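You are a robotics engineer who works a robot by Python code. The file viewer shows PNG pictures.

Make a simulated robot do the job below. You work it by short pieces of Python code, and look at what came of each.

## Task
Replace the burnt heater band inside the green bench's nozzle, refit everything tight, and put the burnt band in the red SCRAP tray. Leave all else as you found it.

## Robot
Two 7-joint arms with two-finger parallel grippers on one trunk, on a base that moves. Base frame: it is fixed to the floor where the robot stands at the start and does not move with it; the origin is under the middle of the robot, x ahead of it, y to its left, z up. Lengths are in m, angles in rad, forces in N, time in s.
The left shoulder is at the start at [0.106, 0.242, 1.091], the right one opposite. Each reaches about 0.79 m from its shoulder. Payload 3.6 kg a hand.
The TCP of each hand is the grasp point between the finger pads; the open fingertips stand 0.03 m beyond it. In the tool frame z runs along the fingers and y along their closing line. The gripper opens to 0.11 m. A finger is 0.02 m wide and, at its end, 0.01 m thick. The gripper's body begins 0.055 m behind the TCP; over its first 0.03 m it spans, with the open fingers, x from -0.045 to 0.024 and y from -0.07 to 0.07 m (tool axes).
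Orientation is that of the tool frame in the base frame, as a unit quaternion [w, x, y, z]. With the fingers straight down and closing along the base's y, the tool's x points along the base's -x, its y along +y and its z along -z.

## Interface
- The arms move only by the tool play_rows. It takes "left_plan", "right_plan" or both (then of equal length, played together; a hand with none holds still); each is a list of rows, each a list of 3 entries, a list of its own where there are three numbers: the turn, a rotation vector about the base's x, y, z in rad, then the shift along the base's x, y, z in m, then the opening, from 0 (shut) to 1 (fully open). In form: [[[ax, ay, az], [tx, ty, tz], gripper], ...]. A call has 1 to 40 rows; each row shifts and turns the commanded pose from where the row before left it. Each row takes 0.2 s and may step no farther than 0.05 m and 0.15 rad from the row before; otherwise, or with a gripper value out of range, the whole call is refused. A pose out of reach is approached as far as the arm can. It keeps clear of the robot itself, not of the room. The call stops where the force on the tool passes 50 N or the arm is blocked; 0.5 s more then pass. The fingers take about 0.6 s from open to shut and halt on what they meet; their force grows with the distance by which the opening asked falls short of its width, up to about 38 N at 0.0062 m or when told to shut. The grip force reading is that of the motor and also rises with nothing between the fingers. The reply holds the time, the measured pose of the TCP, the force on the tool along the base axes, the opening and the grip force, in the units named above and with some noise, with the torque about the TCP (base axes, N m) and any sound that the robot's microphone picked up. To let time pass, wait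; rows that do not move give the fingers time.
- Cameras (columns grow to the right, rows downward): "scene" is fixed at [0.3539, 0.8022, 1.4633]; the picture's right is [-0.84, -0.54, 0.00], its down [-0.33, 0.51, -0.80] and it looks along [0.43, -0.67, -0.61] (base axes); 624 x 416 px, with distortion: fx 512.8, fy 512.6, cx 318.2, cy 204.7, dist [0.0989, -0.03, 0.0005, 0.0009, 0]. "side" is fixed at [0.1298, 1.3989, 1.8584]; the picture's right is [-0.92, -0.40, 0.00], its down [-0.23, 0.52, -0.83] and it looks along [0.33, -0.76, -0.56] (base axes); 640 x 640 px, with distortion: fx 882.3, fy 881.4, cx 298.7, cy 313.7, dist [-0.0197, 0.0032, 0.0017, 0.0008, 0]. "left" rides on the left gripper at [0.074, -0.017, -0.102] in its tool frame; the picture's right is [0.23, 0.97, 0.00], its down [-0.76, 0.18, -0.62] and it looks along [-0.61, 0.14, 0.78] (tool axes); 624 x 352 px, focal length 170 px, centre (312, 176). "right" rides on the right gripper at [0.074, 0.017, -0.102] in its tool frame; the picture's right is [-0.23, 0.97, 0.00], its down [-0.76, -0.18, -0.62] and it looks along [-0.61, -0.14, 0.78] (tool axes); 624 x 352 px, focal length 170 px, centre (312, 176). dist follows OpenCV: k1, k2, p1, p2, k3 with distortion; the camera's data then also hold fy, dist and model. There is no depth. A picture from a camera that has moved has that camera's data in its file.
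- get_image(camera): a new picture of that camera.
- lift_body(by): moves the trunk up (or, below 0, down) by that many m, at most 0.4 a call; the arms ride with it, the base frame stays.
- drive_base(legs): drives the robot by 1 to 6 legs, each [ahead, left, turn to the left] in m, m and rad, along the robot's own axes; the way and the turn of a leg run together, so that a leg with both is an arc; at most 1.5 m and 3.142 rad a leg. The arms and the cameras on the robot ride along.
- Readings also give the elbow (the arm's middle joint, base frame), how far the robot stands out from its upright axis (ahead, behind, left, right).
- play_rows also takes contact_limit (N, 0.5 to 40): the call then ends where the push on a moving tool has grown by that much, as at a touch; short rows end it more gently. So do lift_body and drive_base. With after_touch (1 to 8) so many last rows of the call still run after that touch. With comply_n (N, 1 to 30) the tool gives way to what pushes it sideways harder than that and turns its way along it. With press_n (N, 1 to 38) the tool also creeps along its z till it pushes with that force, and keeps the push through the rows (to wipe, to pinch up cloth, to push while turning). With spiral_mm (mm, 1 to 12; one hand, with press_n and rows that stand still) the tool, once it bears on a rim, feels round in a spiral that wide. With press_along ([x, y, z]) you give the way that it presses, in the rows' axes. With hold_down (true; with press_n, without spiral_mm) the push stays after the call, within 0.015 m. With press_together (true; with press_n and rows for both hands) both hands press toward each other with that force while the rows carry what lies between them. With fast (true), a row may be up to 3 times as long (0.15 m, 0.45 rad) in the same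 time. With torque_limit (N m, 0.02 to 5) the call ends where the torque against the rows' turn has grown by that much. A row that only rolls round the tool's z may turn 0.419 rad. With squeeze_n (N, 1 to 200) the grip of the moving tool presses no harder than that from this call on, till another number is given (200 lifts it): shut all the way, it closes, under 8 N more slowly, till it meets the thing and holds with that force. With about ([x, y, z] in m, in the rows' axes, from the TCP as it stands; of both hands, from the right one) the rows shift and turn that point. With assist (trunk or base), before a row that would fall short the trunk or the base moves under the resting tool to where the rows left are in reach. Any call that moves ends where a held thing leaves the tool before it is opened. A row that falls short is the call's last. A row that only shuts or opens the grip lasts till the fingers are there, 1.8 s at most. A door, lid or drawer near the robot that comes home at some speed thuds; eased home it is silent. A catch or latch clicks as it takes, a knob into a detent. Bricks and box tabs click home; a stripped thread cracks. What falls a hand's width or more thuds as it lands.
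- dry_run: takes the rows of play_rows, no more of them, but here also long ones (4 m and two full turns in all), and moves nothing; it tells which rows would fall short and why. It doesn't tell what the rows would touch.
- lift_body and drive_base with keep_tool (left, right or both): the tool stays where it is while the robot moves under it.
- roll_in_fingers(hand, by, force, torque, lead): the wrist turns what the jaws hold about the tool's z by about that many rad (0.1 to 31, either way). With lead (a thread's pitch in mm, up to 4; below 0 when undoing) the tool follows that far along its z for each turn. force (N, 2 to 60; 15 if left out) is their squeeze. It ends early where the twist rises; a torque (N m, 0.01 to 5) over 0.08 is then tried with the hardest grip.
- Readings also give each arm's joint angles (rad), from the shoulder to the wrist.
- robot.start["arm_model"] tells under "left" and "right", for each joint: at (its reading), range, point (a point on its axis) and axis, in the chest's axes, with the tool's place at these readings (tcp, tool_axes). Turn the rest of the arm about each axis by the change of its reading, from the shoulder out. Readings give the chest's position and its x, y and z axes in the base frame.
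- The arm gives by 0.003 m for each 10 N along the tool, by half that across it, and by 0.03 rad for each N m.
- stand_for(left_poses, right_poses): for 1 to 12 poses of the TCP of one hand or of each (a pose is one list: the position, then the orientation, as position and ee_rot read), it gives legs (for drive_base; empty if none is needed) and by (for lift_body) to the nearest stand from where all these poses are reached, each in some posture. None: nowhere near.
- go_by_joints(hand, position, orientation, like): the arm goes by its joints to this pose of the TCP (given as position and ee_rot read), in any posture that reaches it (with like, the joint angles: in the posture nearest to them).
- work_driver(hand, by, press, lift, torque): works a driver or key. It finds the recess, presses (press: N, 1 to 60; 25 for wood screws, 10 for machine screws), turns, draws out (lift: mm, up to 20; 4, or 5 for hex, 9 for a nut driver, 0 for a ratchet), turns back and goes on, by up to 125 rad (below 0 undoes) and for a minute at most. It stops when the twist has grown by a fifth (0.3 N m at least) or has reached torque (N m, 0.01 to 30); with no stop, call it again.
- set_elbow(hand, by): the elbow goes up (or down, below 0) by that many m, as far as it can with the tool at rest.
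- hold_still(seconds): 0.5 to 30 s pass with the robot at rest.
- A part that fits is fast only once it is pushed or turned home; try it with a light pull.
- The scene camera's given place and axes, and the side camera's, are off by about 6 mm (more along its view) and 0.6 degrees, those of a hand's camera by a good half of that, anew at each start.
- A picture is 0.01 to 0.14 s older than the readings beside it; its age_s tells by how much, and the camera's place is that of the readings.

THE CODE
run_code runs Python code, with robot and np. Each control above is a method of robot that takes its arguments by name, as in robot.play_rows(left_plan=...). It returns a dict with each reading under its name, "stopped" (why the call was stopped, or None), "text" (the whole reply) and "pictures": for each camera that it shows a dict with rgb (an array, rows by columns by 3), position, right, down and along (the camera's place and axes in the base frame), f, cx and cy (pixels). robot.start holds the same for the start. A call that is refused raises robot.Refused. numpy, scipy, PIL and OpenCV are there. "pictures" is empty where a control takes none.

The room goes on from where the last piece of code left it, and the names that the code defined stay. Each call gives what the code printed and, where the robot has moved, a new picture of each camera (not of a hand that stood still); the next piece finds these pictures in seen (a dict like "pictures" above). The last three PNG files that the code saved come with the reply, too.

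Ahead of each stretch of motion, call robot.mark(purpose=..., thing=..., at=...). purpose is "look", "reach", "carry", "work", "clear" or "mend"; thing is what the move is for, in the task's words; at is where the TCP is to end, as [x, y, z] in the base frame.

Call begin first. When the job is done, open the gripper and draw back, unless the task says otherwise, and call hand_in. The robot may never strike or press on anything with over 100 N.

Request:
begin()

```text
The code runs in /workdir/runs/start0.
time: 0.0
left_position: [0.4116, 0.2606, 1.0847]
left_ee_rot: [0.001, -0.001, 1.0, 0.0]
left_force: [-0.1, 0.0, 0.8]
left_ft_torque: [0.02, -0.02, 0.01]
left_grip_width: 0.11
left_finger_force: 0.0
left_joint angles: [2.532, 1.019, -1.778, 2.068, 2.861, -2.185, 1.826]
left_elbow: [0.2504, 0.4922, 1.2104]
right_position: [0.3801, -0.1577, 1.1674]
right_ee_rot: [-0.001, 0.0, 1.0, -0.001]
right_force: [0.1, -0.4, 0.3]
right_ft_torque: [0.02, -0.01, -0.03]
right_grip_width: 0.1097
right_finger_force: 0.0
right_joint angles: [2.581, 0.695, -1.562, 1.922, -1.658, 2.281, -2.644]
right_elbow: [0.2918, -0.4166, 1.2717]
trunk travel left (down, up): [-0.209, 0.554]
robot x, y, heading: [0.0033, 0.0029, -0.002]
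stands out: [0.467, 0.275, 0.561, 0.479]
chest position: [0.086, 0.0, 1.0964]
chest axes: [[0.9704, 0.0, -0.2415], [0.0, 1.0, -0.0001], [0.2415, 0.0001, 0.9704]]
at 0 s; pictures: scene, right, left, side
```

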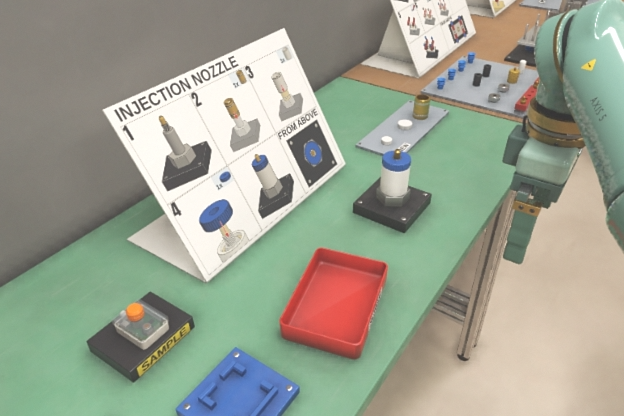

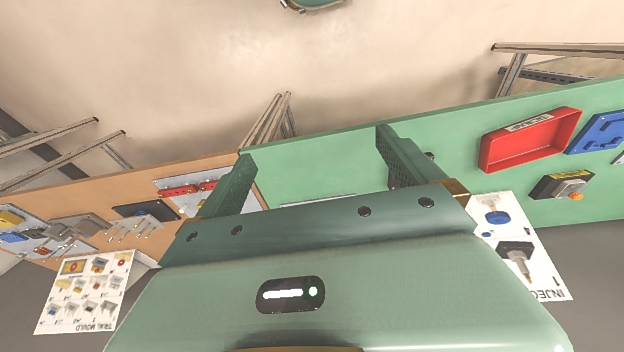

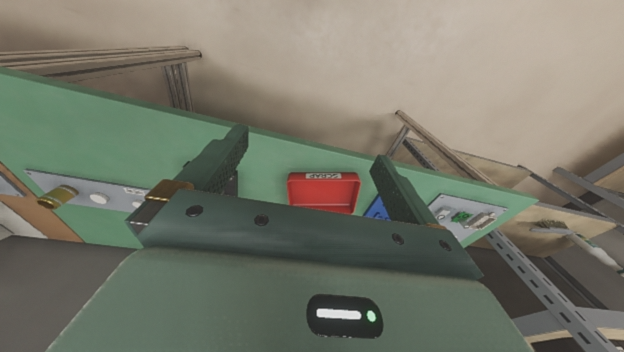

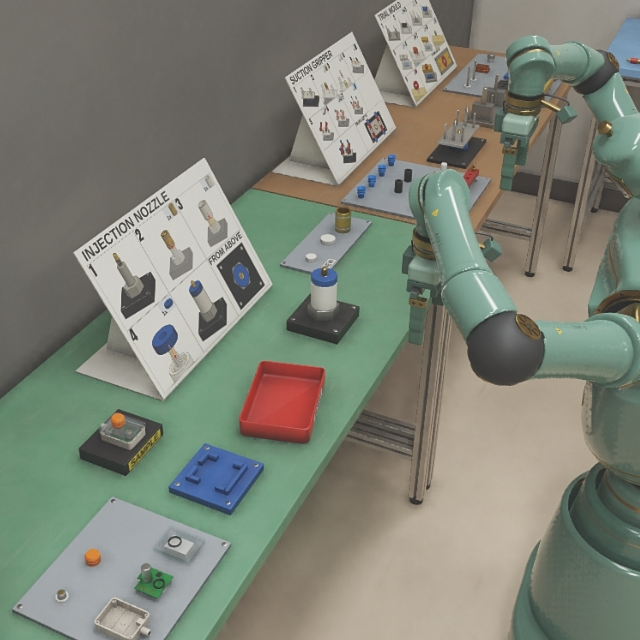

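```python
from PIL import Image
import cv2
print(robot.start.keys())
P=robot.start['pictures']
for k,v in P.items():
    print(k,{a:(b if a!='rgb' else b.shape) for a,b in v.items()})
def crop(p,x0,y0,x1,y1,s,name):
    im=Image.fromarray(np.asarray(p['rgb'] if isinstance(p,dict) else p).astype(np.uint8)).crop((x0,y0,x1,y1))
    im=im.resize((int((x1-x0)*s),int((y1-y0)*s)),Image.BICUBIC); im.save(name)
crop(P['scene'],90,20,360,290,4,'a.png')
crop(P['scene'],330,80,470,240,6,'b.png')
crop(P['side'],260,190,400,350,6,'c.png')
print(robot.start['arm_model'])
```

```text
dict_keys(['stopped', 'text', 'time', 'left_position', 'left_ee_rot', 'left_force', 'left_ft_torque', 'left_grip_width', 'left_finger_force', 'left_joint angles', 'left_elbow', 'right_position', 'right_ee_rot', 'right_force', 'right_ft_torque', 'right_grip_width', 'right_finger_force', 'right_joint angles', 'right_elbow', 'trunk travel left (down, up)', 'robot x, y, heading', 'stands out', 'chest position', 'chest axes', 'pictures', 'arm_model'])
scene {'position': array([0.3539, 0.8022, 1.4633]), 'right': array([-0.8394, -0.5435,  0.    ]), 'down': array([-0.3293,  0.5085, -0.7956]), 'along': array([ 0.4324, -0.6678, -0.6059]), 'f': 512.8, 'cx': 318.2, 'cy': 204.7, 'fy': 512.6, 'dist': array([ 0.0989, -0.03  ,  0.0005,  0.0009,  0.    ]), 'model': 'radial', 'age_s': 0.032, 'rgb': (416, 624, 3)}
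right {'position': array([ 0.306 , -0.14  ,  1.2706]), 'right': array([2.281e-01, 9.737e-01, 7.000e-04]), 'down': array([ 0.7629, -0.1792,  0.6212]), 'along': array([ 0.6049, -0.1412, -0.7837]), 'f': 169.7, 'cx': 312.0, 'cy': 176.0, 'age_s': 0.02, 'rgb': (352, 624, 3)}
left {'position': array([0.3387, 0.244 , 1.1861]), 'right': array([-2.291e-01,  9.734e-01, -7.000e-04]), 'down': array([0.7612, 0.1797, 0.623 ]), 'along': array([ 0.6066,  0.1422, -0.7822]), 'f': 169.7, 'cx': 312.0, 'cy': 176.0, 'age_s': 0.016, 'rgb': (352, 624, 3)}
side {'position': array([0.1298, 1.3989, 1.8584]), 'right': array([-0.9153, -0.4028,  0.    ]), 'down': array([-0.2267,  0.5153, -0.8265]), 'along': array([ 0.3329, -0.7565, -0.563 ]), 'f': 882.3, 'cx': 298.7, 'cy': 313.7, 'fy': 881.4, 'dist': array([-0.0197,  0.0032,  0.0017,  0.0008,  0.    ]), 'model': 'radial', 'age_s': 0.018, 'rgb': (640, 640, 3)}
{'left': {'at': [2.53195, 1.01997, -1.77779, 2.06804, 2.8599, -2.18463, 1.82614], 'range': [[-1.15192, 2.96706], [-0.40143, 2.56563], [-2.56563, 2.56563], [0.03491, 2.51327], [-2.86234, 2.86234], [-2.86234, 2.86234], [-3.00197, 3.00197]], 'point': [[0.0193, 0.1736, 0.0002], [0.0193, 0.2417, 0.0002], [0.0474, 0.3214, 0.0404], [0.1316, 0.4926, 0.1506], [0.1874, 0.4283, 0.1965], [0.2705, 0.2606, 0.2539], [0.2838, 0.2606, 0.2006]], 'axis': [[0.0, -1.0, -0.0001], [-0.8202, 0.0, 0.5721], [-0.2994, -0.8521, -0.4293], [0.7025, 0.1076, -0.7035], [-0.4246, 0.8566, -0.2931], [-0.9342, 0.2175, 0.2827], [-0.2417, 0.0, 0.9703]], 'slides': [False, False, False, False, False, False, False], 'tcp': [0.3164, 0.2606, 0.0696], 'tool_axes': [[-0.9704, -0.0014, -0.2417], [-0.0014, 1.0, -0.0004], [0.2417, 0.0, -0.9703]]}, 'right': {'at': [2.58064, 0.69377, -1.56224, 1.92213, -1.65754, 2.2808, -2.6447], 'range': [[-1.15192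, 2.96706], [-0.40143, 2.56563], [-2.56563, 2.56563], [0.03491, 2.51327], [-2.86234, 2.86234], [-2.86234, 2.86234], [-3.00197, 3.00197]], 'point': [[0.0193, -0.1737, 0.0001], [0.0193, -0.2418, 0.0001], [0.0576, -0.3016, 0.0611], [0.1565, -0.4189, 0.2192], [0.1869, -0.3419, 0.2692], [0.2205, -0.1574, 0.3257], [0.2337, -0.1574, 0.2723]], 'axis': [[0.0, -1.0, -0.0001], [0.847, 0.0, -0.5315], [0.4087, -0.6395, 0.6512], [-0.8499, -0.0066, 0.5269], [0.1716, 0.9419, 0.2887], [-0.2801, 0.7613, -0.5848], [0.2411, 0.0002, -0.9705]], 'slides': [False, False, False, False, False, False, False], 'tcp': [0.2663, -0.1573, 0.1413], 'tool_axes': [[-0.9705, -0.0001, -0.2411], [-0.0002, 1.0, 0.0001], [0.2411, 0.0002, -0.9705]]}}
at 0 s; pictures: a.png, b.png, c.png
```

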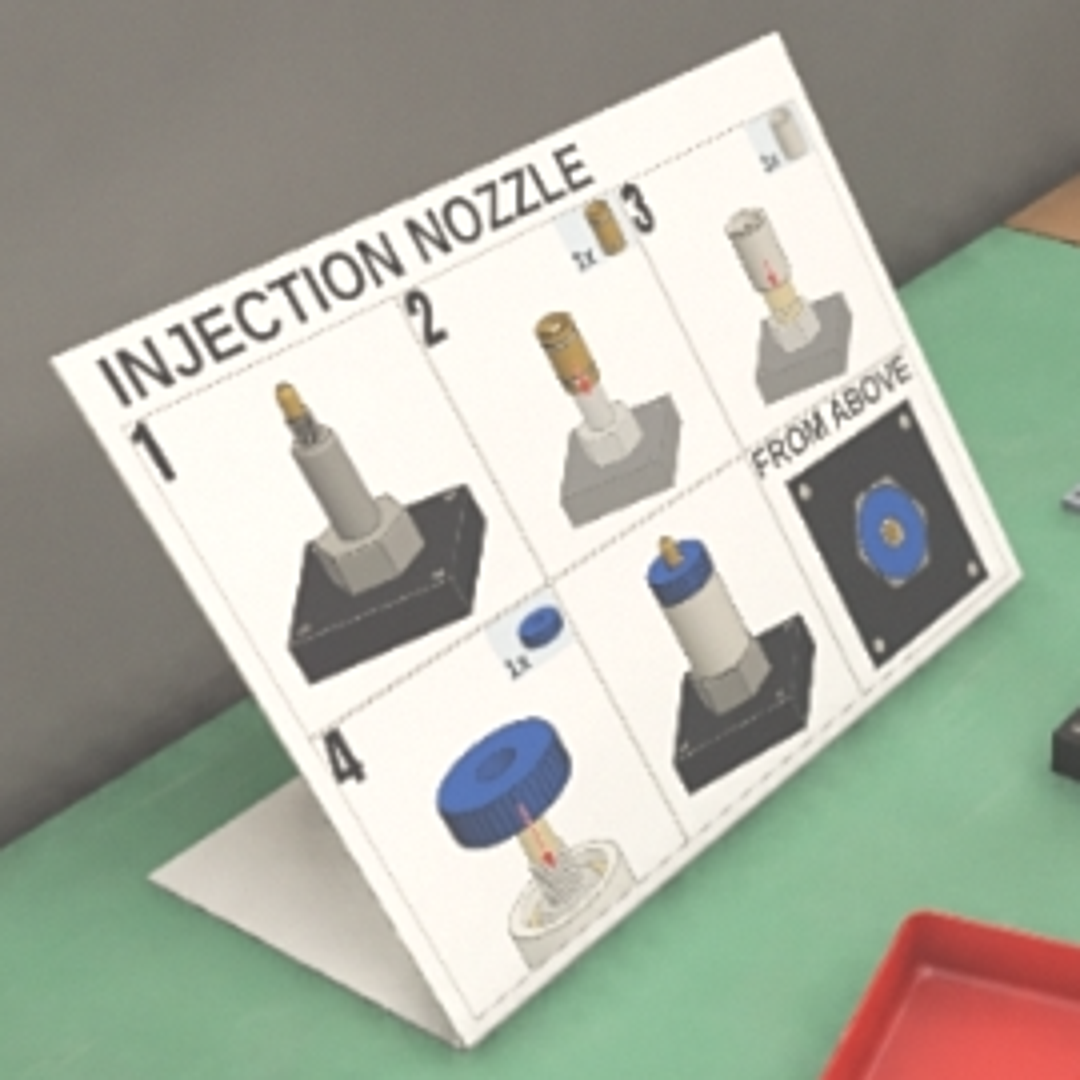

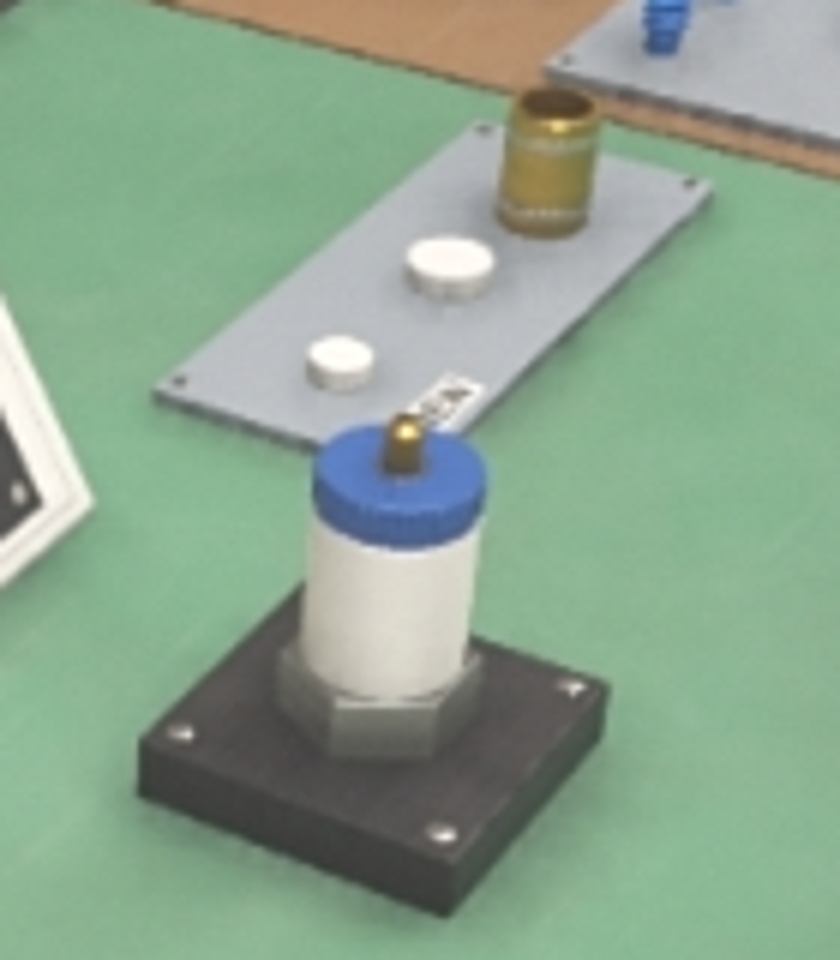

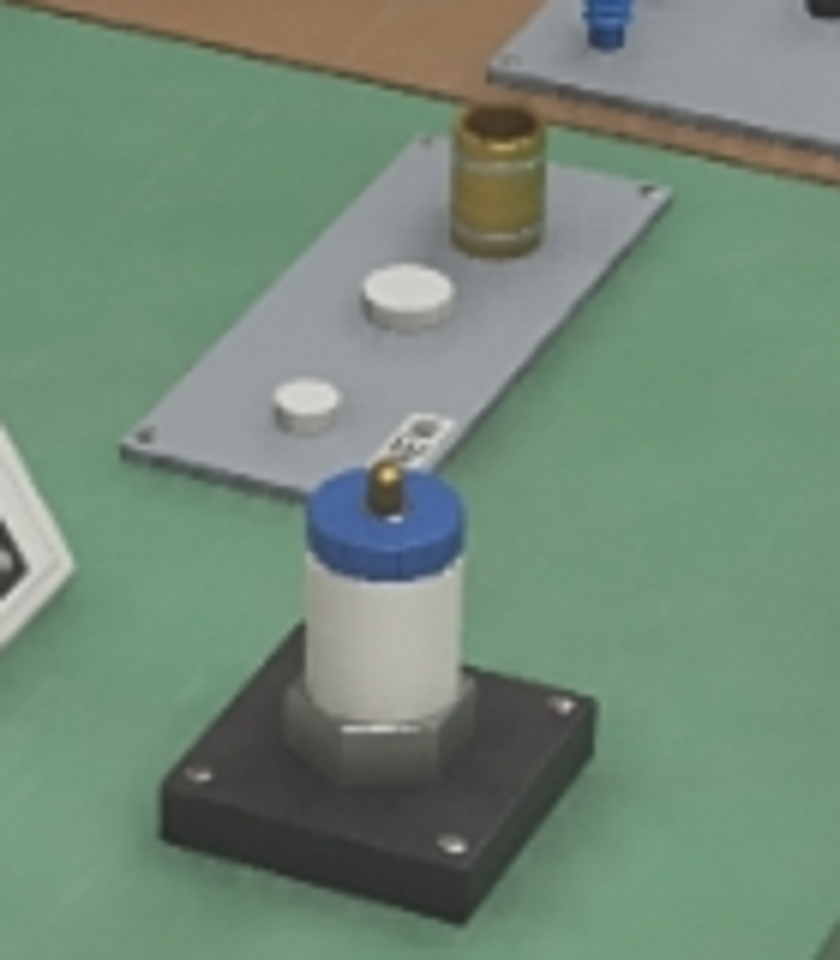

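```python
def grab(cam,n=8):
    ims=[];p=None
    for i in range(n):
        r=robot.get_image(camera=cam)
        p=r['pictures'][cam]; ims.append(p['rgb'].astype(float))
    p=dict(p); p['rgb']=np.mean(ims,0); return p
S0={c:grab(c) for c in ['scene','side','left','right']}
crop(S0['left'],0,100,312,276,4,'a.png')
crop(S0['right'],250,60,624,320,3.5,'b.png')
crop(S0['side'],60,140,290,410,4,'c.png')
```

```text
at 0 s; pictures: a.png, b.png, c.png
```

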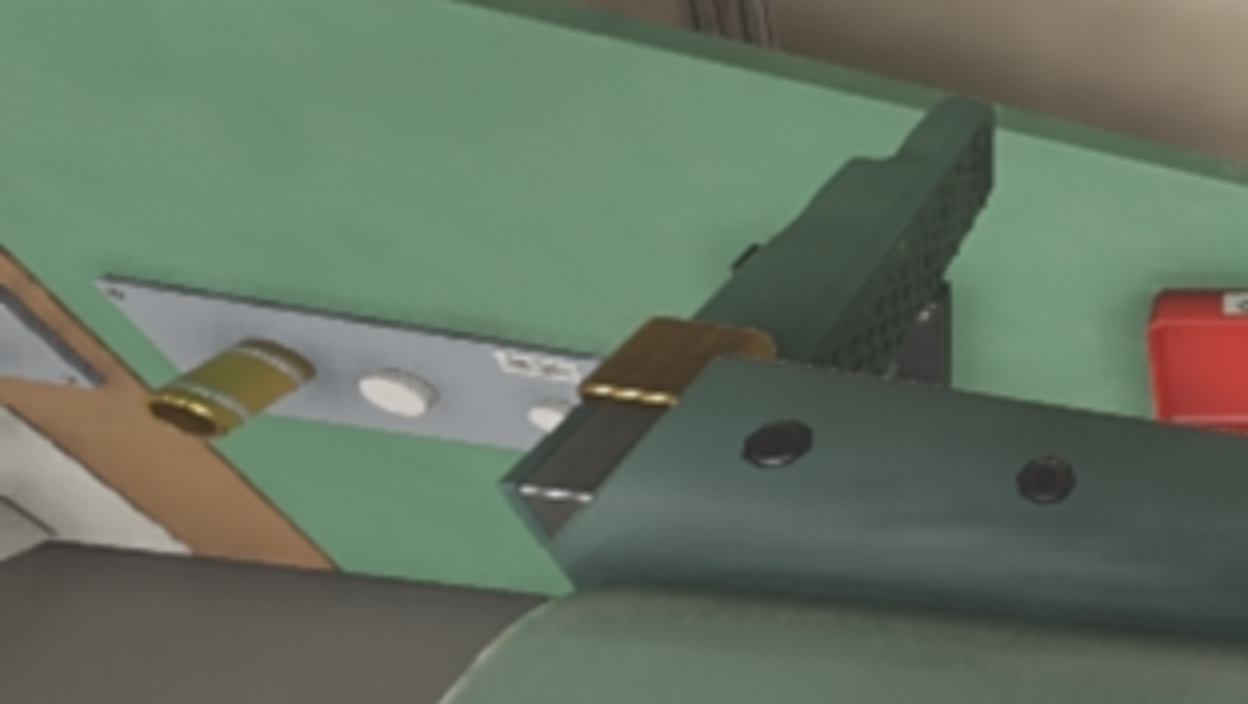

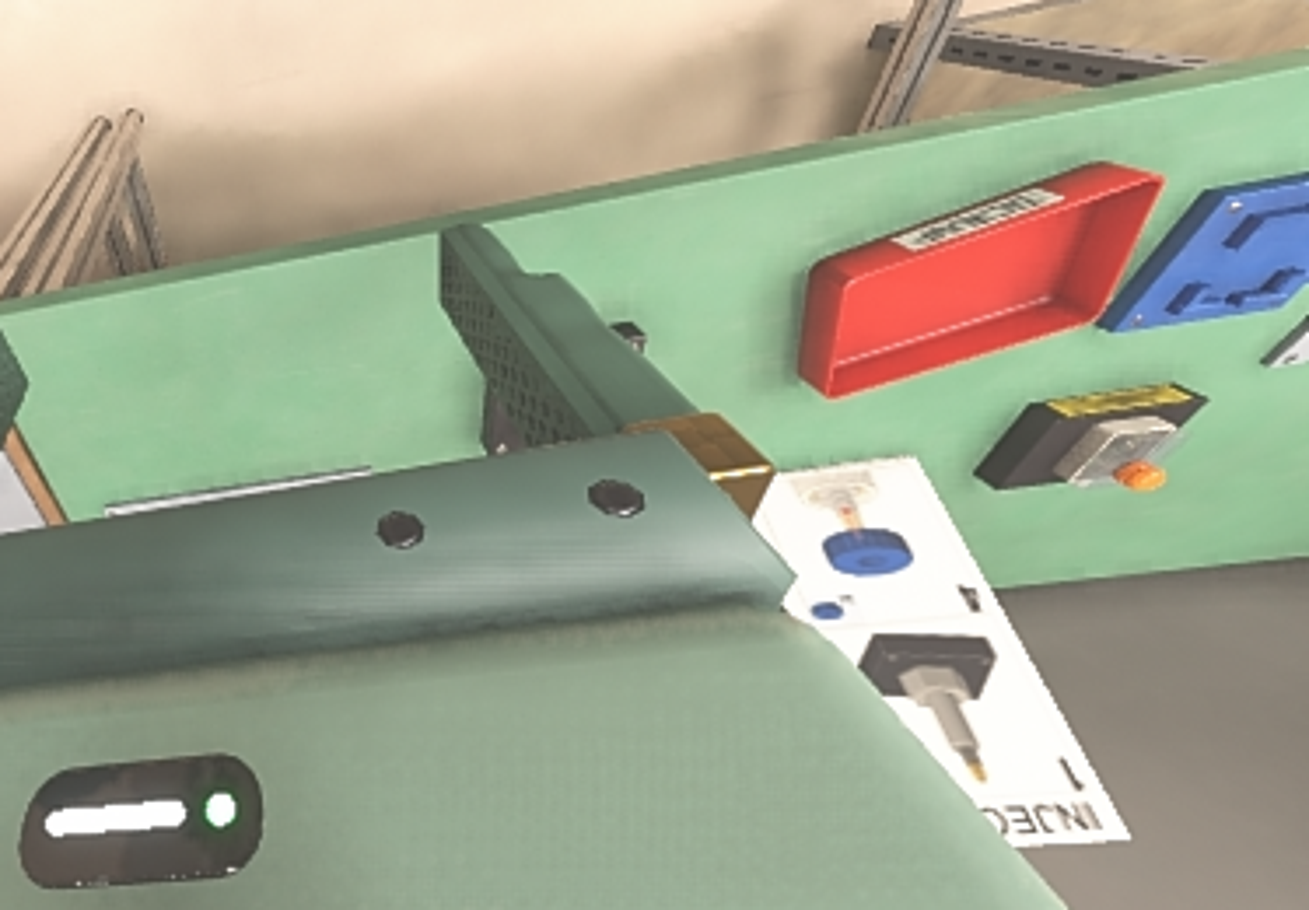

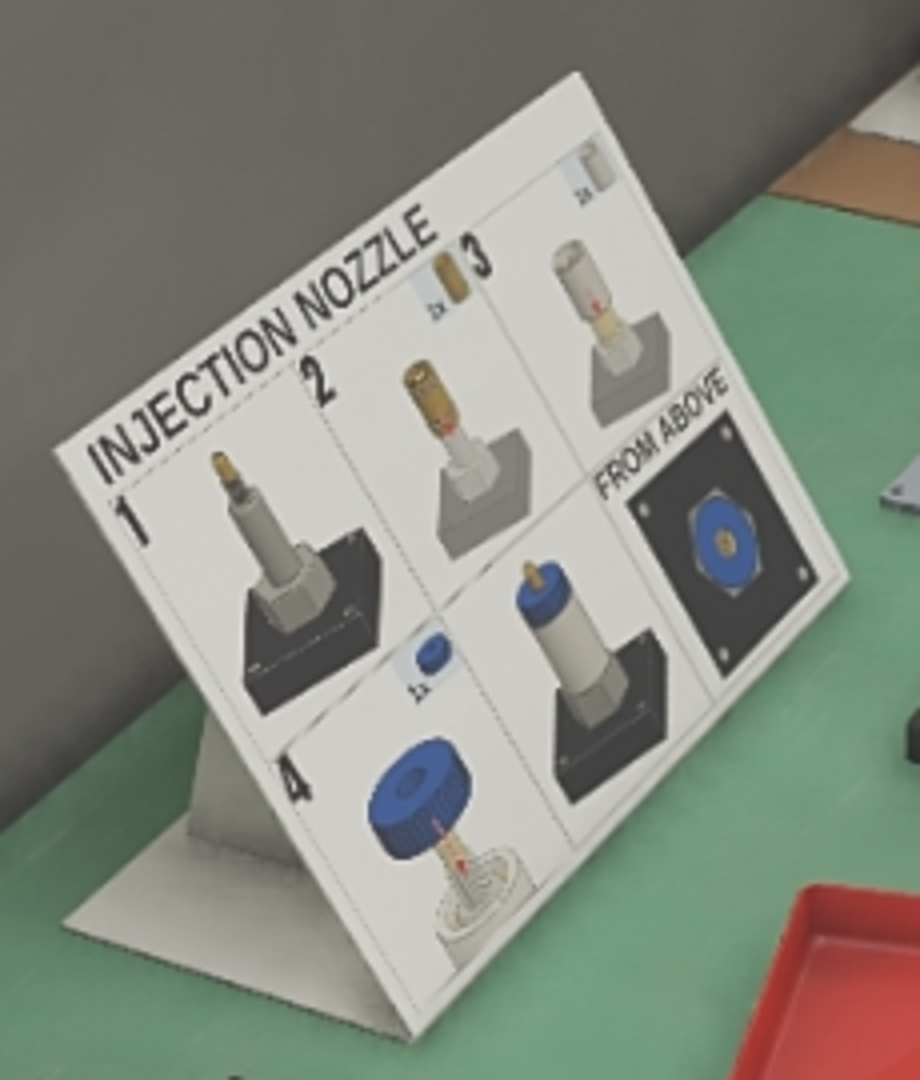

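```python
from scipy.spatial.transform import Rotation as Rot
from scipy.optimize import least_squares
np.set_printoptions(precision=4,suppress=True,linewidth=150)
def Kd(p):
    K=np.array([[p['f'],0,p['cx']],[0,p.get('fy',p['f']),p['cy']],[0,0,1.]])
    return K,np.array(p.get('dist',np.zeros(5)),float)
def Rc(p):
    M=np.array([p['right'],p['down'],p['along']],float)
    u,s,vt=np.linalg.svd(M); return u@vt
def ray(p,uv):
    K,d=Kd(p)
    n=cv2.undistortPoints(np.array([[uv]],float),K,d)[0,0]
    v=Rc(p).T@np.array([n[0],n[1],1.]); return np.array(p['position'],float),v/np.linalg.norm(v)
def proj(p,X):
    K,d=Kd(p); X=np.atleast_2d(X).astype(float)
    Xc=(X-np.array(p['position']))@Rc(p).T
    uv,_=cv2.projectPoints(Xc.reshape(-1,1,3),np.zeros(3),np.zeros(3),K,d)
    return uv.reshape(-1,2)
def tri(obs):
    A=np.zeros((3,3));b=np.zeros(3)
    rs=[ray(p,uv) for p,uv in obs]
    for o,v in rs:
        M=np.eye(3)-np.outer(v,v);A+=M;b+=M@o
    X=np.linalg.solve(A,b)
    return X,[round(float(np.linalg.norm(np.cross(X-o,v))),4) for o,v in rs]
def onz(p,uv,z):
    o,v=ray(p,uv); return o+v*(z-o[2])/v[2]
sc=lambda x,y:(330+x/6-0.5,80+y/6-0.5)
sd=lambda x,y:(260+x/6-0.5,190+y/6-0.5)
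lf=lambda x,y:(x/4-0.5,100+y/4-0.5)
pts={'tip':((405,420),(387,467)),'nuttop':((400,466),(386,508)),'s1':((180,733),(197,774)),'s2':((441,833),(452,844)),'s3':((572,687),(561,705)),
'plate_bot':((447,918),(463,925)),'plate_top':((452,860),(466,870)),
'rest1':((341,354),(307,396)),'rest2':((450,259),(408,287)),'bandtop':((555,105),(500,122)),'h1':((179,381),(145,436)),'h2':((483,129),(427,140)),'h3':((689,183),(646,190))}
for k,(a,b) in pts.items():
    print(k,*tri([(S0['scene'],sc(*a)),(S0['side'],sd(*b))]))
for k,c in {'rest2':(394,394),'bandtop':(181,417),'h3':(116,293)}.items():
    a,b=pts[k]; print(k,*tri([(S0['scene'],sc(*a)),(S0['side'],sd(*b)),(S0['left'],lf(*c))]))
```

```text
tip [0.6619 0.0708 0.9908] [0.0, 0.0]
nuttop [0.6654 0.0624 0.9696] [0.0003, 0.0003]
s1 [0.7027 0.125  0.8945] [0.0015, 0.0015]
s2 [0.61   0.1372 0.9026] [0.001, 0.001]
s3 [0.6042 0.0585 0.9086] [0.0007, 0.0007]
plate_bot [0.6045 0.1391 0.8743] [0.0013, 0.0013]
plate_top [0.6074 0.1319 0.89  ] [0.0007, 0.0007]
rest1 [ 0.7745 -0.13    0.8812] [0.0007, 0.0007]
rest2 [ 0.7769 -0.2316  0.874 ] [0.001, 0.001]
bandtop [ 0.7647 -0.2917  0.9184] [0.0012, 0.0012]
h1 [ 0.817  -0.0818  0.8802] [0.0008, 0.0008]
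h2 [ 0.8204 -0.3579  0.8668] [0.0012, 0.0012]
h3 [ 0.7248 -0.3513  0.8688] [0.0012, 0.0012]
rest2 [ 0.7716 -0.2186  0.8814] [0.0009, 0.0011, 0.0004]
bandtop [ 0.7614 -0.283   0.923 ] [0.0012, 0.0012, 0.0001]
h3 [ 0.7209 -0.3393  0.8753] [0.0012, 0.0012, 0.0001]
at 0 s; pictures: none, as the robot has not moved
```

```python
crop(S0['scene'],80,230,400,416,4,'a.png')
crop(S0['side'],60,340,340,600,4,'b.png')
crop(S0['right'],460,80,624,320,5,'c.png')
```

```text
at 0 s; pictures: a.png, b.png, c.png
```

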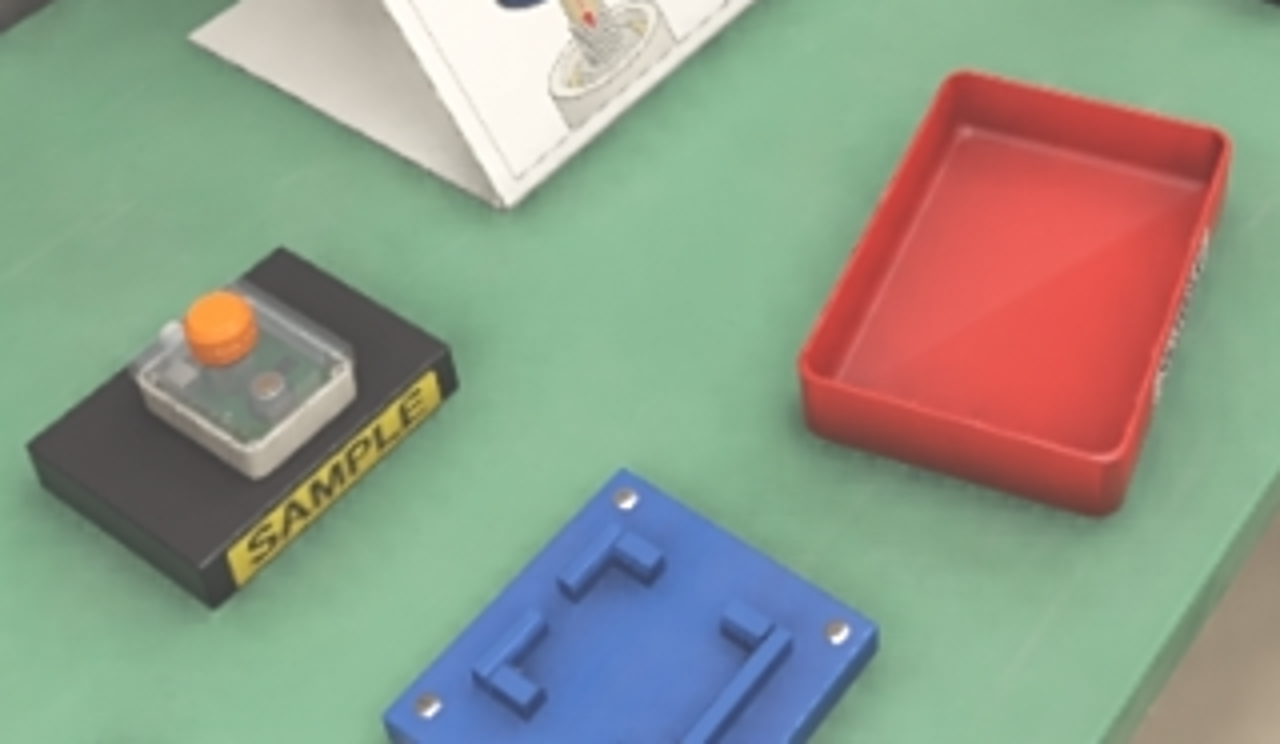

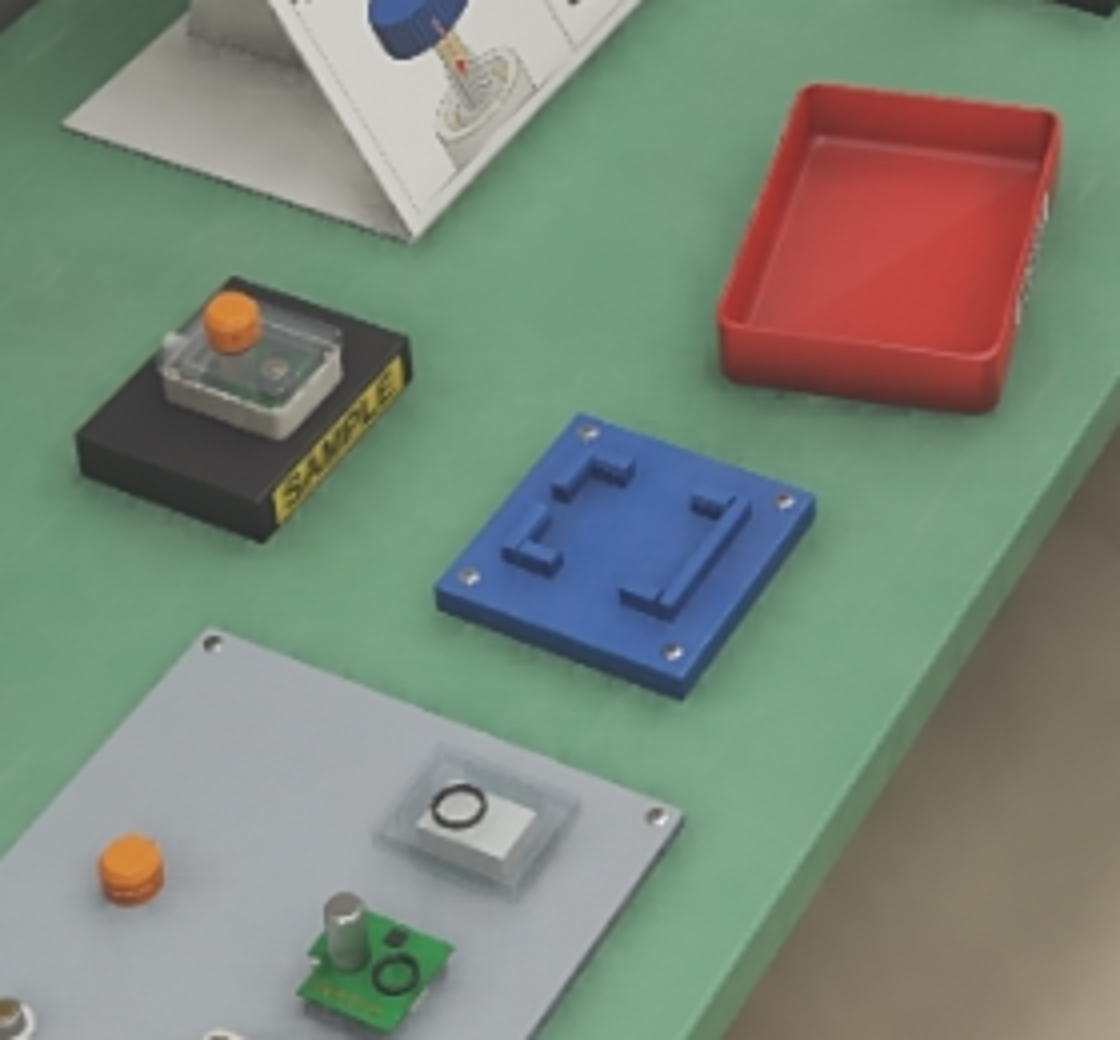

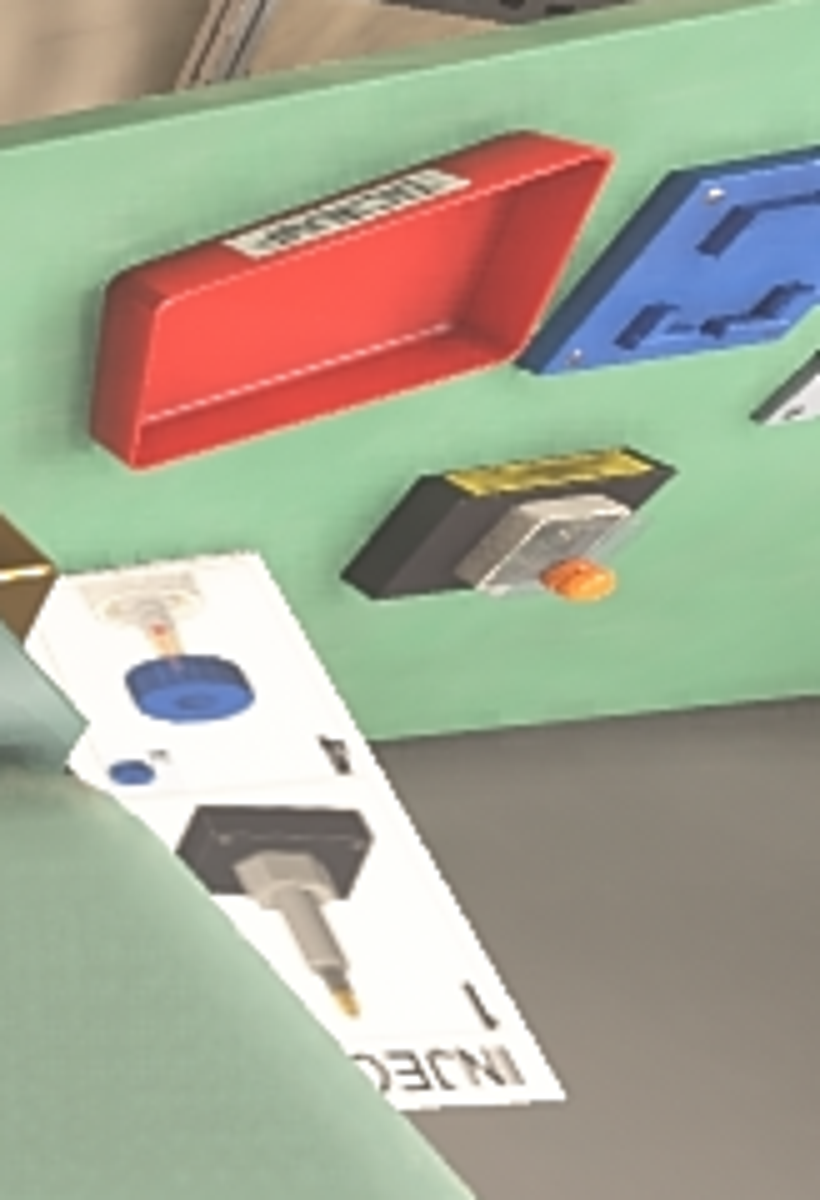

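```python
crop(S0['left'],200,110,560,260,4,'a.png')
crop(S0['side'],380,20,600,360,3,'b.png')
crop(S0['side'],0,480,260,640,4,'c.png')
r=robot.get_image(camera='left');print(r['text'])
```

```text
taken
at 0 s; pictures: a.png, b.png, c.png
```

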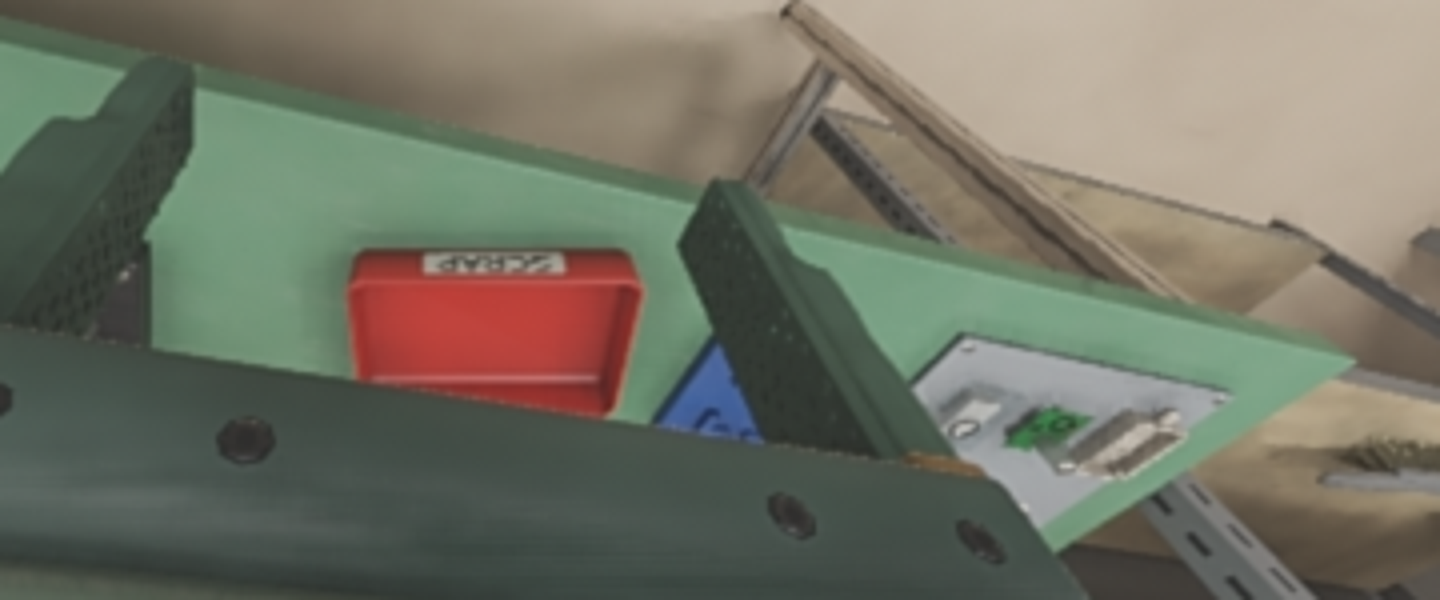

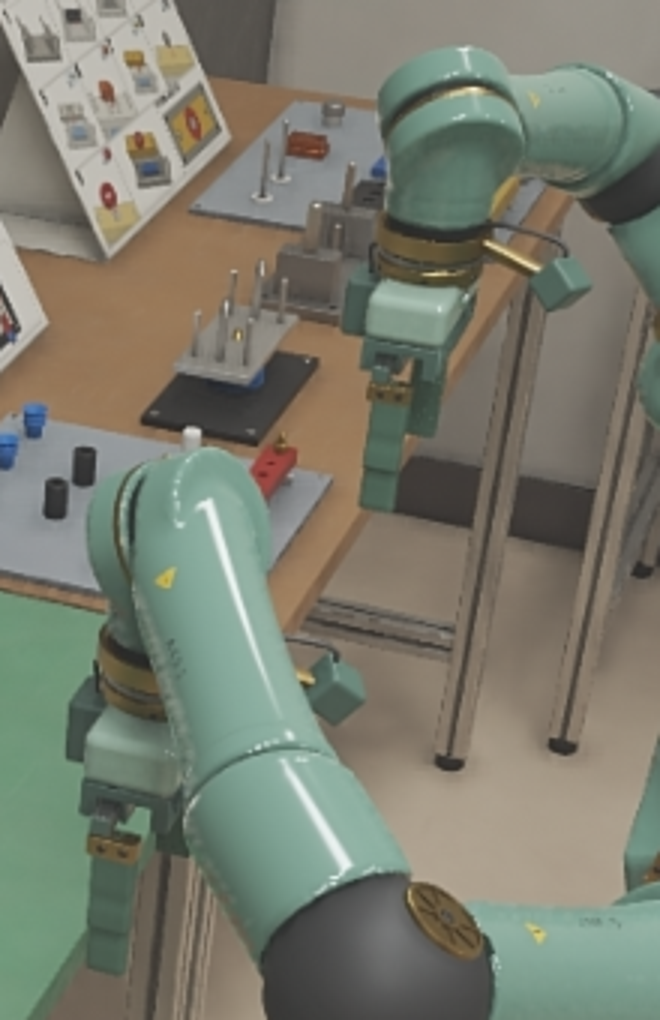

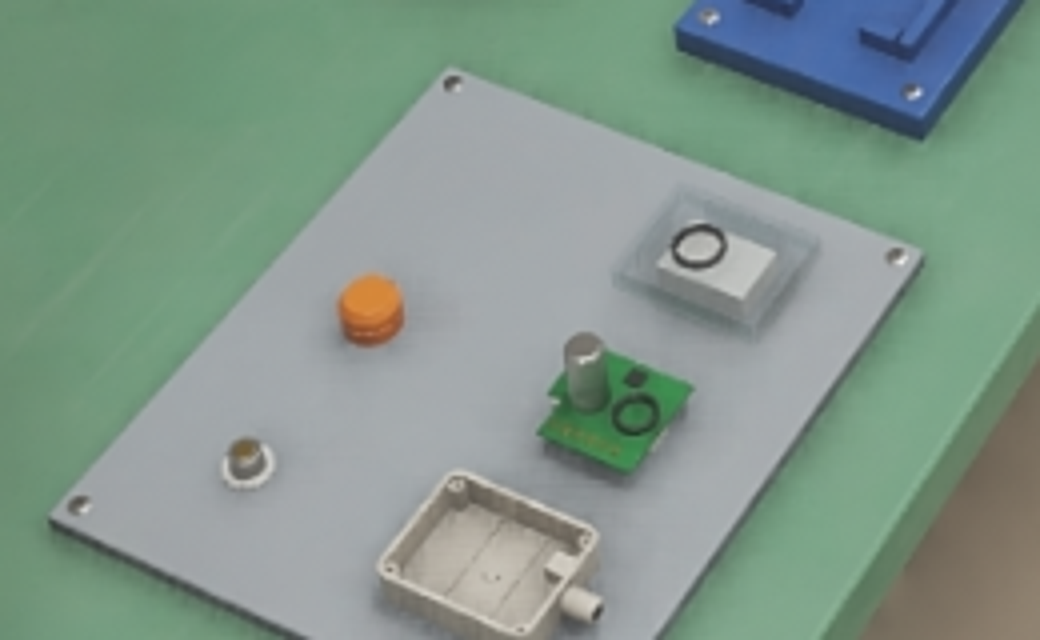

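```python
def cv(x0,y0,s): return lambda x,y:(x0+x/s-0.5,y0+y/s-0.5)
A=cv(80,230,4);B=cv(60,340,4);C=cv(460,80,5);D=cv(200,110,4);E=cv(90,20,4);F=cv(60,140,4)
OBS=[] # (point, view, uv)
VIEWS={k+'0':(k,S0[k]) for k in S0}
def add(n,**kw):
    for v,uv in kw.items(): OBS.append((n,v,uv))
for k,(a,b) in pts.items():
    if k not in('plate_top',): add(k,scene0=sc(*a),side0=sd(*b))
add('rest2',left0=lf(394,394));add('bandtop',left0=lf(181,417));add('h3',left0=lf(116,293));add('s2',left0=D(128,272))
add('b1',scene0=A(625,498),side0=B(588,432),right0=C(575,357))
add('b2',scene0=A(836,632),side0=B(784,500),right0=C(714,194))
add('b3',scene0=A(428,706),side0=B(469,576))
add('c1',scene0=A(281,247),side0=B(234,276),right0=C(372,598))
add('c2',scene0=A(449,347),side0=B(408,337),right0=C(447,478))
add('c3',scene0=A(27,446),side0=B(76,434))
add('or',scene0=A(219,316),side0=B(232,311),right0=C(586,583))
add('bd_bl',scene0=A(507,208),side0=B(414,240),right0=C(258,551))
add('bd_foot',scene0=A(189,38),side0=B(63,125))
add('bd_tl',scene0=E(50,357),side0=F(52,451),right0=C(566,1100))
add('bd_tr',scene0=E(779,31),side0=F(578,70))
add('bd_br',scene0=E(1024,575),side0=F(851,575))
add('t1',scene0=A(955,75),side0=B(808,87),right0=C(136,467))
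add('t2',scene0=A(1226,135),side0=B(1056,115),right0=C(158,300),left0=D(352,288))
add('t3',scene0=A(1120,458),side0=B(996,358),right0=C(611,155),left0=D(640,288))
add('t4',scene0=A(803,368),side0=B(720,318),right0=C(515,357))
add('g1',side0=B(657,816),left0=D(968,347))
CAMS=['scene','side','left','right']
CAL={c:np.zeros(6) for c in CAMS}
def adj(p,d):
    q=dict(p);R=Rc(p)
    q['position']=np.array(p['position'])+R.T@d[:3]
    R2=Rot.from_rotvec(d[3:]).as_matrix()@R
    q['right'],q['down'],q['along']=R2;return q
SAMEZ=[('s1','s2'),('s2','s3'),('h1','h2'),('h2','h3'),('b1','b2'),('b2','b3'),('c1','c2'),('c2','c3'),('bd_tl','bd_tr'),('bd_bl','bd_br'),('t1','t2'),('t2','t3'),('t3','t4'),('rest1','rest2'),('plate_bot','bd_foot')]
SAMEXY=[('tip','nuttop')]
KNOWN={}
def BA(verbose=True):
    names=sorted({o[0] for o in OBS})
    X0=[tri([(VIEWS[v][1],uv) for n,v,uv in OBS if n==k])[0] if k not in KNOWN else np.array(KNOWN[k][0],float) for k in names]
    ix={k:i for i,k in enumerate(names)}
    byv={v:([ix[n] for n,vv,uv in OBS if vv==v],np.array([uv for n,vv,uv in OBS if vv==v])) for v in VIEWS}
    def f(x):
        d=x[:24].reshape(4,6);X=x[24:].reshape(-1,3);r=[]
        for v,(ii,uv) in byv.items():
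            if not ii: continue
            c,p=VIEWS[v]
            r.append(((proj(adj(p,d[CAMS.index(c)]),X[ii])-uv)/0.45).ravel())
        for i,c in enumerate(CAMS):
            s=1 if i<2 else .55
            r.append(d[i]/(s*np.array([.004,.004,.007,.007,.007,.007])))
        r.append([(X[ix[a],2]-X[ix[b],2])/.0005 for a,b in SAMEZ])
        for a,b in SAMEXY: r.append((X[ix[a],:2]-X[ix[b],:2])/.0002)
        for k,(P_,s) in KNOWN.items(): r.append((X[ix[k]]-P_)/np.array(s))
        return np.concatenate(r)
    s=least_squares(f,np.r_[np.zeros(24),np.ravel(X0)],loss='soft_l1',x_scale=0.003)
    d=s.x[:24].reshape(4,6);X=s.x[24:].reshape(-1,3)
    for i,c in enumerate(CAMS): CAL[c]=d[i]
    cov=np.linalg.inv(s.jac.T@s.jac);sg=np.sqrt(np.diag(cov))[24:].reshape(-1,3)
    if verbose:
        print(d,s.cost)
        for k in names:
            e=[(v,np.round(proj(adj(VIEWS[v][1],CAL[VIEWS[v][0]]),X[ix[k]])[0]-uv,1).tolist()) for n,v,uv in OBS if n==k]
            print(k,X[ix[k]],sg[ix[k]],[a for a in e if max(map(abs,a[1]))>0.8])
    return dict(zip(names,X))
W=BA()
cs=adj(S0['scene'],CAL['scene']);cd=adj(S0['side'],CAL['side'])
zt=W['plate_bot'][2]
print('edge',onz(cd,B(1120,385),zt),onz(cd,B(680,1040),zt))
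for nm,l,r_,P_ in [('nut',sd(306,520),sd(466,520),W['nuttop']),('sleeve',sd(306,640),sd(462,640),W['nuttop']-[0,0,.035]),('band',sd(451,170),sd(546,170),W['bandtop']),('rest2',sd(362,290),sd(454,290),W['rest2']),('rest1',sd(274,398),sd(340,398),W['rest1']),('tip',sd(368,495),sd(406,495),W['tip'])]:
    print(nm,np.linalg.norm(ray(cd,l)[1]-ray(cd,r_)[1])*np.linalg.norm(P_-cd['position']))
```

```text
[[-0.0038 -0.0011  0.0058 -0.0013 -0.0028 -0.0013]
 [ 0.0007  0.0018 -0.0036 -0.001   0.0007  0.0109]
 [-0.0017 -0.0015 -0.0023 -0.0011 -0.0003  0.0003]
 [ 0.0016  0.0004 -0.0009 -0.0007 -0.0003 -0.0009]] 31.361979084761046
b1 [0.6896 0.4929 0.8751] [0.0034 0.0029 0.0034] []
b2 [0.6002 0.4952 0.8751] [0.0031 0.0029 0.0034] []
b3 [0.6917 0.5828 0.875 ] [0.0034 0.0031 0.0035] []
bandtop [ 0.7691 -0.2977  0.917 ] [0.0066 0.0096 0.006 ] []
bd_bl [0.8237 0.4081 0.8658] [0.004  0.0029 0.0037] []
bd_br [ 0.8142 -0.0151  0.8658] [0.0044 0.0039 0.0037] []
bd_foot [1.0155 0.4014 0.8613] [0.0056 0.004  0.0048] []
bd_tl [0.9757 0.4046 1.1244] [0.0045 0.0031 0.003 ] []
bd_tr [ 0.9651 -0.0182  1.1244] [0.0051 0.0045 0.003 ] []
c1 [0.8685 0.4786 0.8821] [0.0042 0.0031 0.0037] []
c2 [0.7816 0.48   0.8817] [0.0038 0.0031 0.0037] [('right0', [1.3, 4.1])]
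c3 [0.8716 0.5866 0.8818] [0.0043 0.0034 0.0037] []
g1 [0.5731 0.6518 0.8667] [0.003  0.0036 0.0037] []
h1 [ 0.8285 -0.102   0.8675] [0.0073 0.0095 0.0073] []
h2 [ 0.823  -0.3589  0.8675] [0.0077 0.0119 0.0073] []
h3 [ 0.7289 -0.3569  0.8675] [0.0069 0.0119 0.0073] []
nuttop [0.6399 0.129  1.0146] [0.0239 0.0573 0.0382] []
or [0.8277 0.5333 0.9212] [0.0039 0.0031 0.0035] []
plate_bot [0.6121 0.1218 0.8613] [0.0036 0.0051 0.0048] []
rest1 [ 0.7806 -0.1399  0.8759] [0.006  0.0075 0.0059] []
rest2 [ 0.7781 -0.2298  0.8759] [0.0061 0.0078 0.0059] []
s1 [0.7078 0.1167 0.8887] [0.004  0.0039 0.0041] []
s2 [0.6181 0.1189 0.8887] [0.0036 0.0034 0.0041] [('left0', [-0.3, 1.5])]
s3 [0.6158 0.0292 0.8887] [0.0037 0.0042 0.0041] []
t1 [0.6984 0.2722 0.8951] [0.0035 0.0026 0.0033] []
t2 [0.5893 0.2441 0.8951] [0.0031 0.0025 0.0033] [('right0', [0.5, 1.0])]
t3 [0.5499 0.4023 0.8954] [0.0029 0.0027 0.0033] [('right0', [-0.2, -1.6]), ('left0', [0.5, -1.0])]
t4 [0.6612 0.4293 0.8957] [0.0033 0.0027 0.0033] []
tip [0.6399 0.129  1.0292] [0.0239 0.0573 0.0372] []
edge [0.5095 0.3622 0.8613] [0.5223 0.7312 0.8613]
nut 0.04861748438373589
sleeve 0.047979760760952304
band 0.03644132763760738
rest2 0.03483306462539037
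rest1 0.024159844620409536
tip 0.011491337690009835
at 0 s; pictures: none, as the robot has not moved
```

```python
OBS[:]=[o for o in OBS if o[0] not in('tip','nuttop') and not(o[0]=='c2' and o[1]=='right0')]
SAMEXY=[]
W=BA(False)
cs=adj(S0['scene'],CAL['scene']);cd=adj(S0['side'],CAL['side'])
N=(W['s1']+W['s3'])/2;print(N)
def circ(c,r,z,n=90):
    t=np.linspace(0,2*np.pi,n);return np.c_[c[0]+r*np.cos(t),c[1]+r*np.sin(t),np.full(n,z)]
def overlay(p,curves,box,s,name,gain=1):
    x0,y0,x1,y1=box
    im=Image.fromarray(np.clip(np.asarray(p['rgb'])*gain,0,255).astype(np.uint8)).crop(box).resize((int((x1-x0)*s),int((y1-y0)*s)),Image.BICUBIC)
    im=np.array(im)
    for c in curves:
        uv=(proj(p,c)+0.5-[x0,y0])*s
        for u in uv: cv2.circle(im,(int(round(u[0])),int(round(u[1]))),1,(255,0,0),-1)
    Image.fromarray(im).save(name);return im
def zon(p,uv,c):
    o,v=ray(p,uv);t=((np.array(c[:2])-o[:2])@v[:2])/(v[:2]@v[:2]);return o+t*v
for k in ['tip','nuttop']:
    print(k,zon(cs,sc(*pts[k][0]),N),zon(cd,sd(*pts[k][1]),N))
cur=[circ(N,.0255,.976),circ(N,.0255,.963),circ(N,.025,.909),circ(N,.006,.976,20),circ(W['bandtop'],.018,.917),circ(W['bandtop'],.018,.867),circ(W['rest2'],.0175,.876),circ(W['rest1'],.012,.876)]
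overlay(cs,cur,(345,85,460,235),7,'a.png');overlay(cd,cur,(275,195,385,350),7,'b.png')
q=[0,0,1,0]
print(robot.stand_for(left_poses=[[.662,.073,.96]+q,[.662,.073,1.08]+q],right_poses=[[.662,.073,.93]+q,[.662,.073,1.08]+q,[.77,-.298,.90]+q,[.77,-.298,1.0]+q,[.625,.31,.90]+q])['text'])
```

```text
[0.6618 0.073  0.8886]
tip [0.6629 0.0734 0.9936] [0.6623 0.0732 0.9924]
nuttop [0.6629 0.0734 0.9778] [0.6623 0.0732 0.9772]
legs: [[0.375, 0.15, 0.0]]
by: 0.2
at 0 s; pictures: scene, side, a.png, b.png
```

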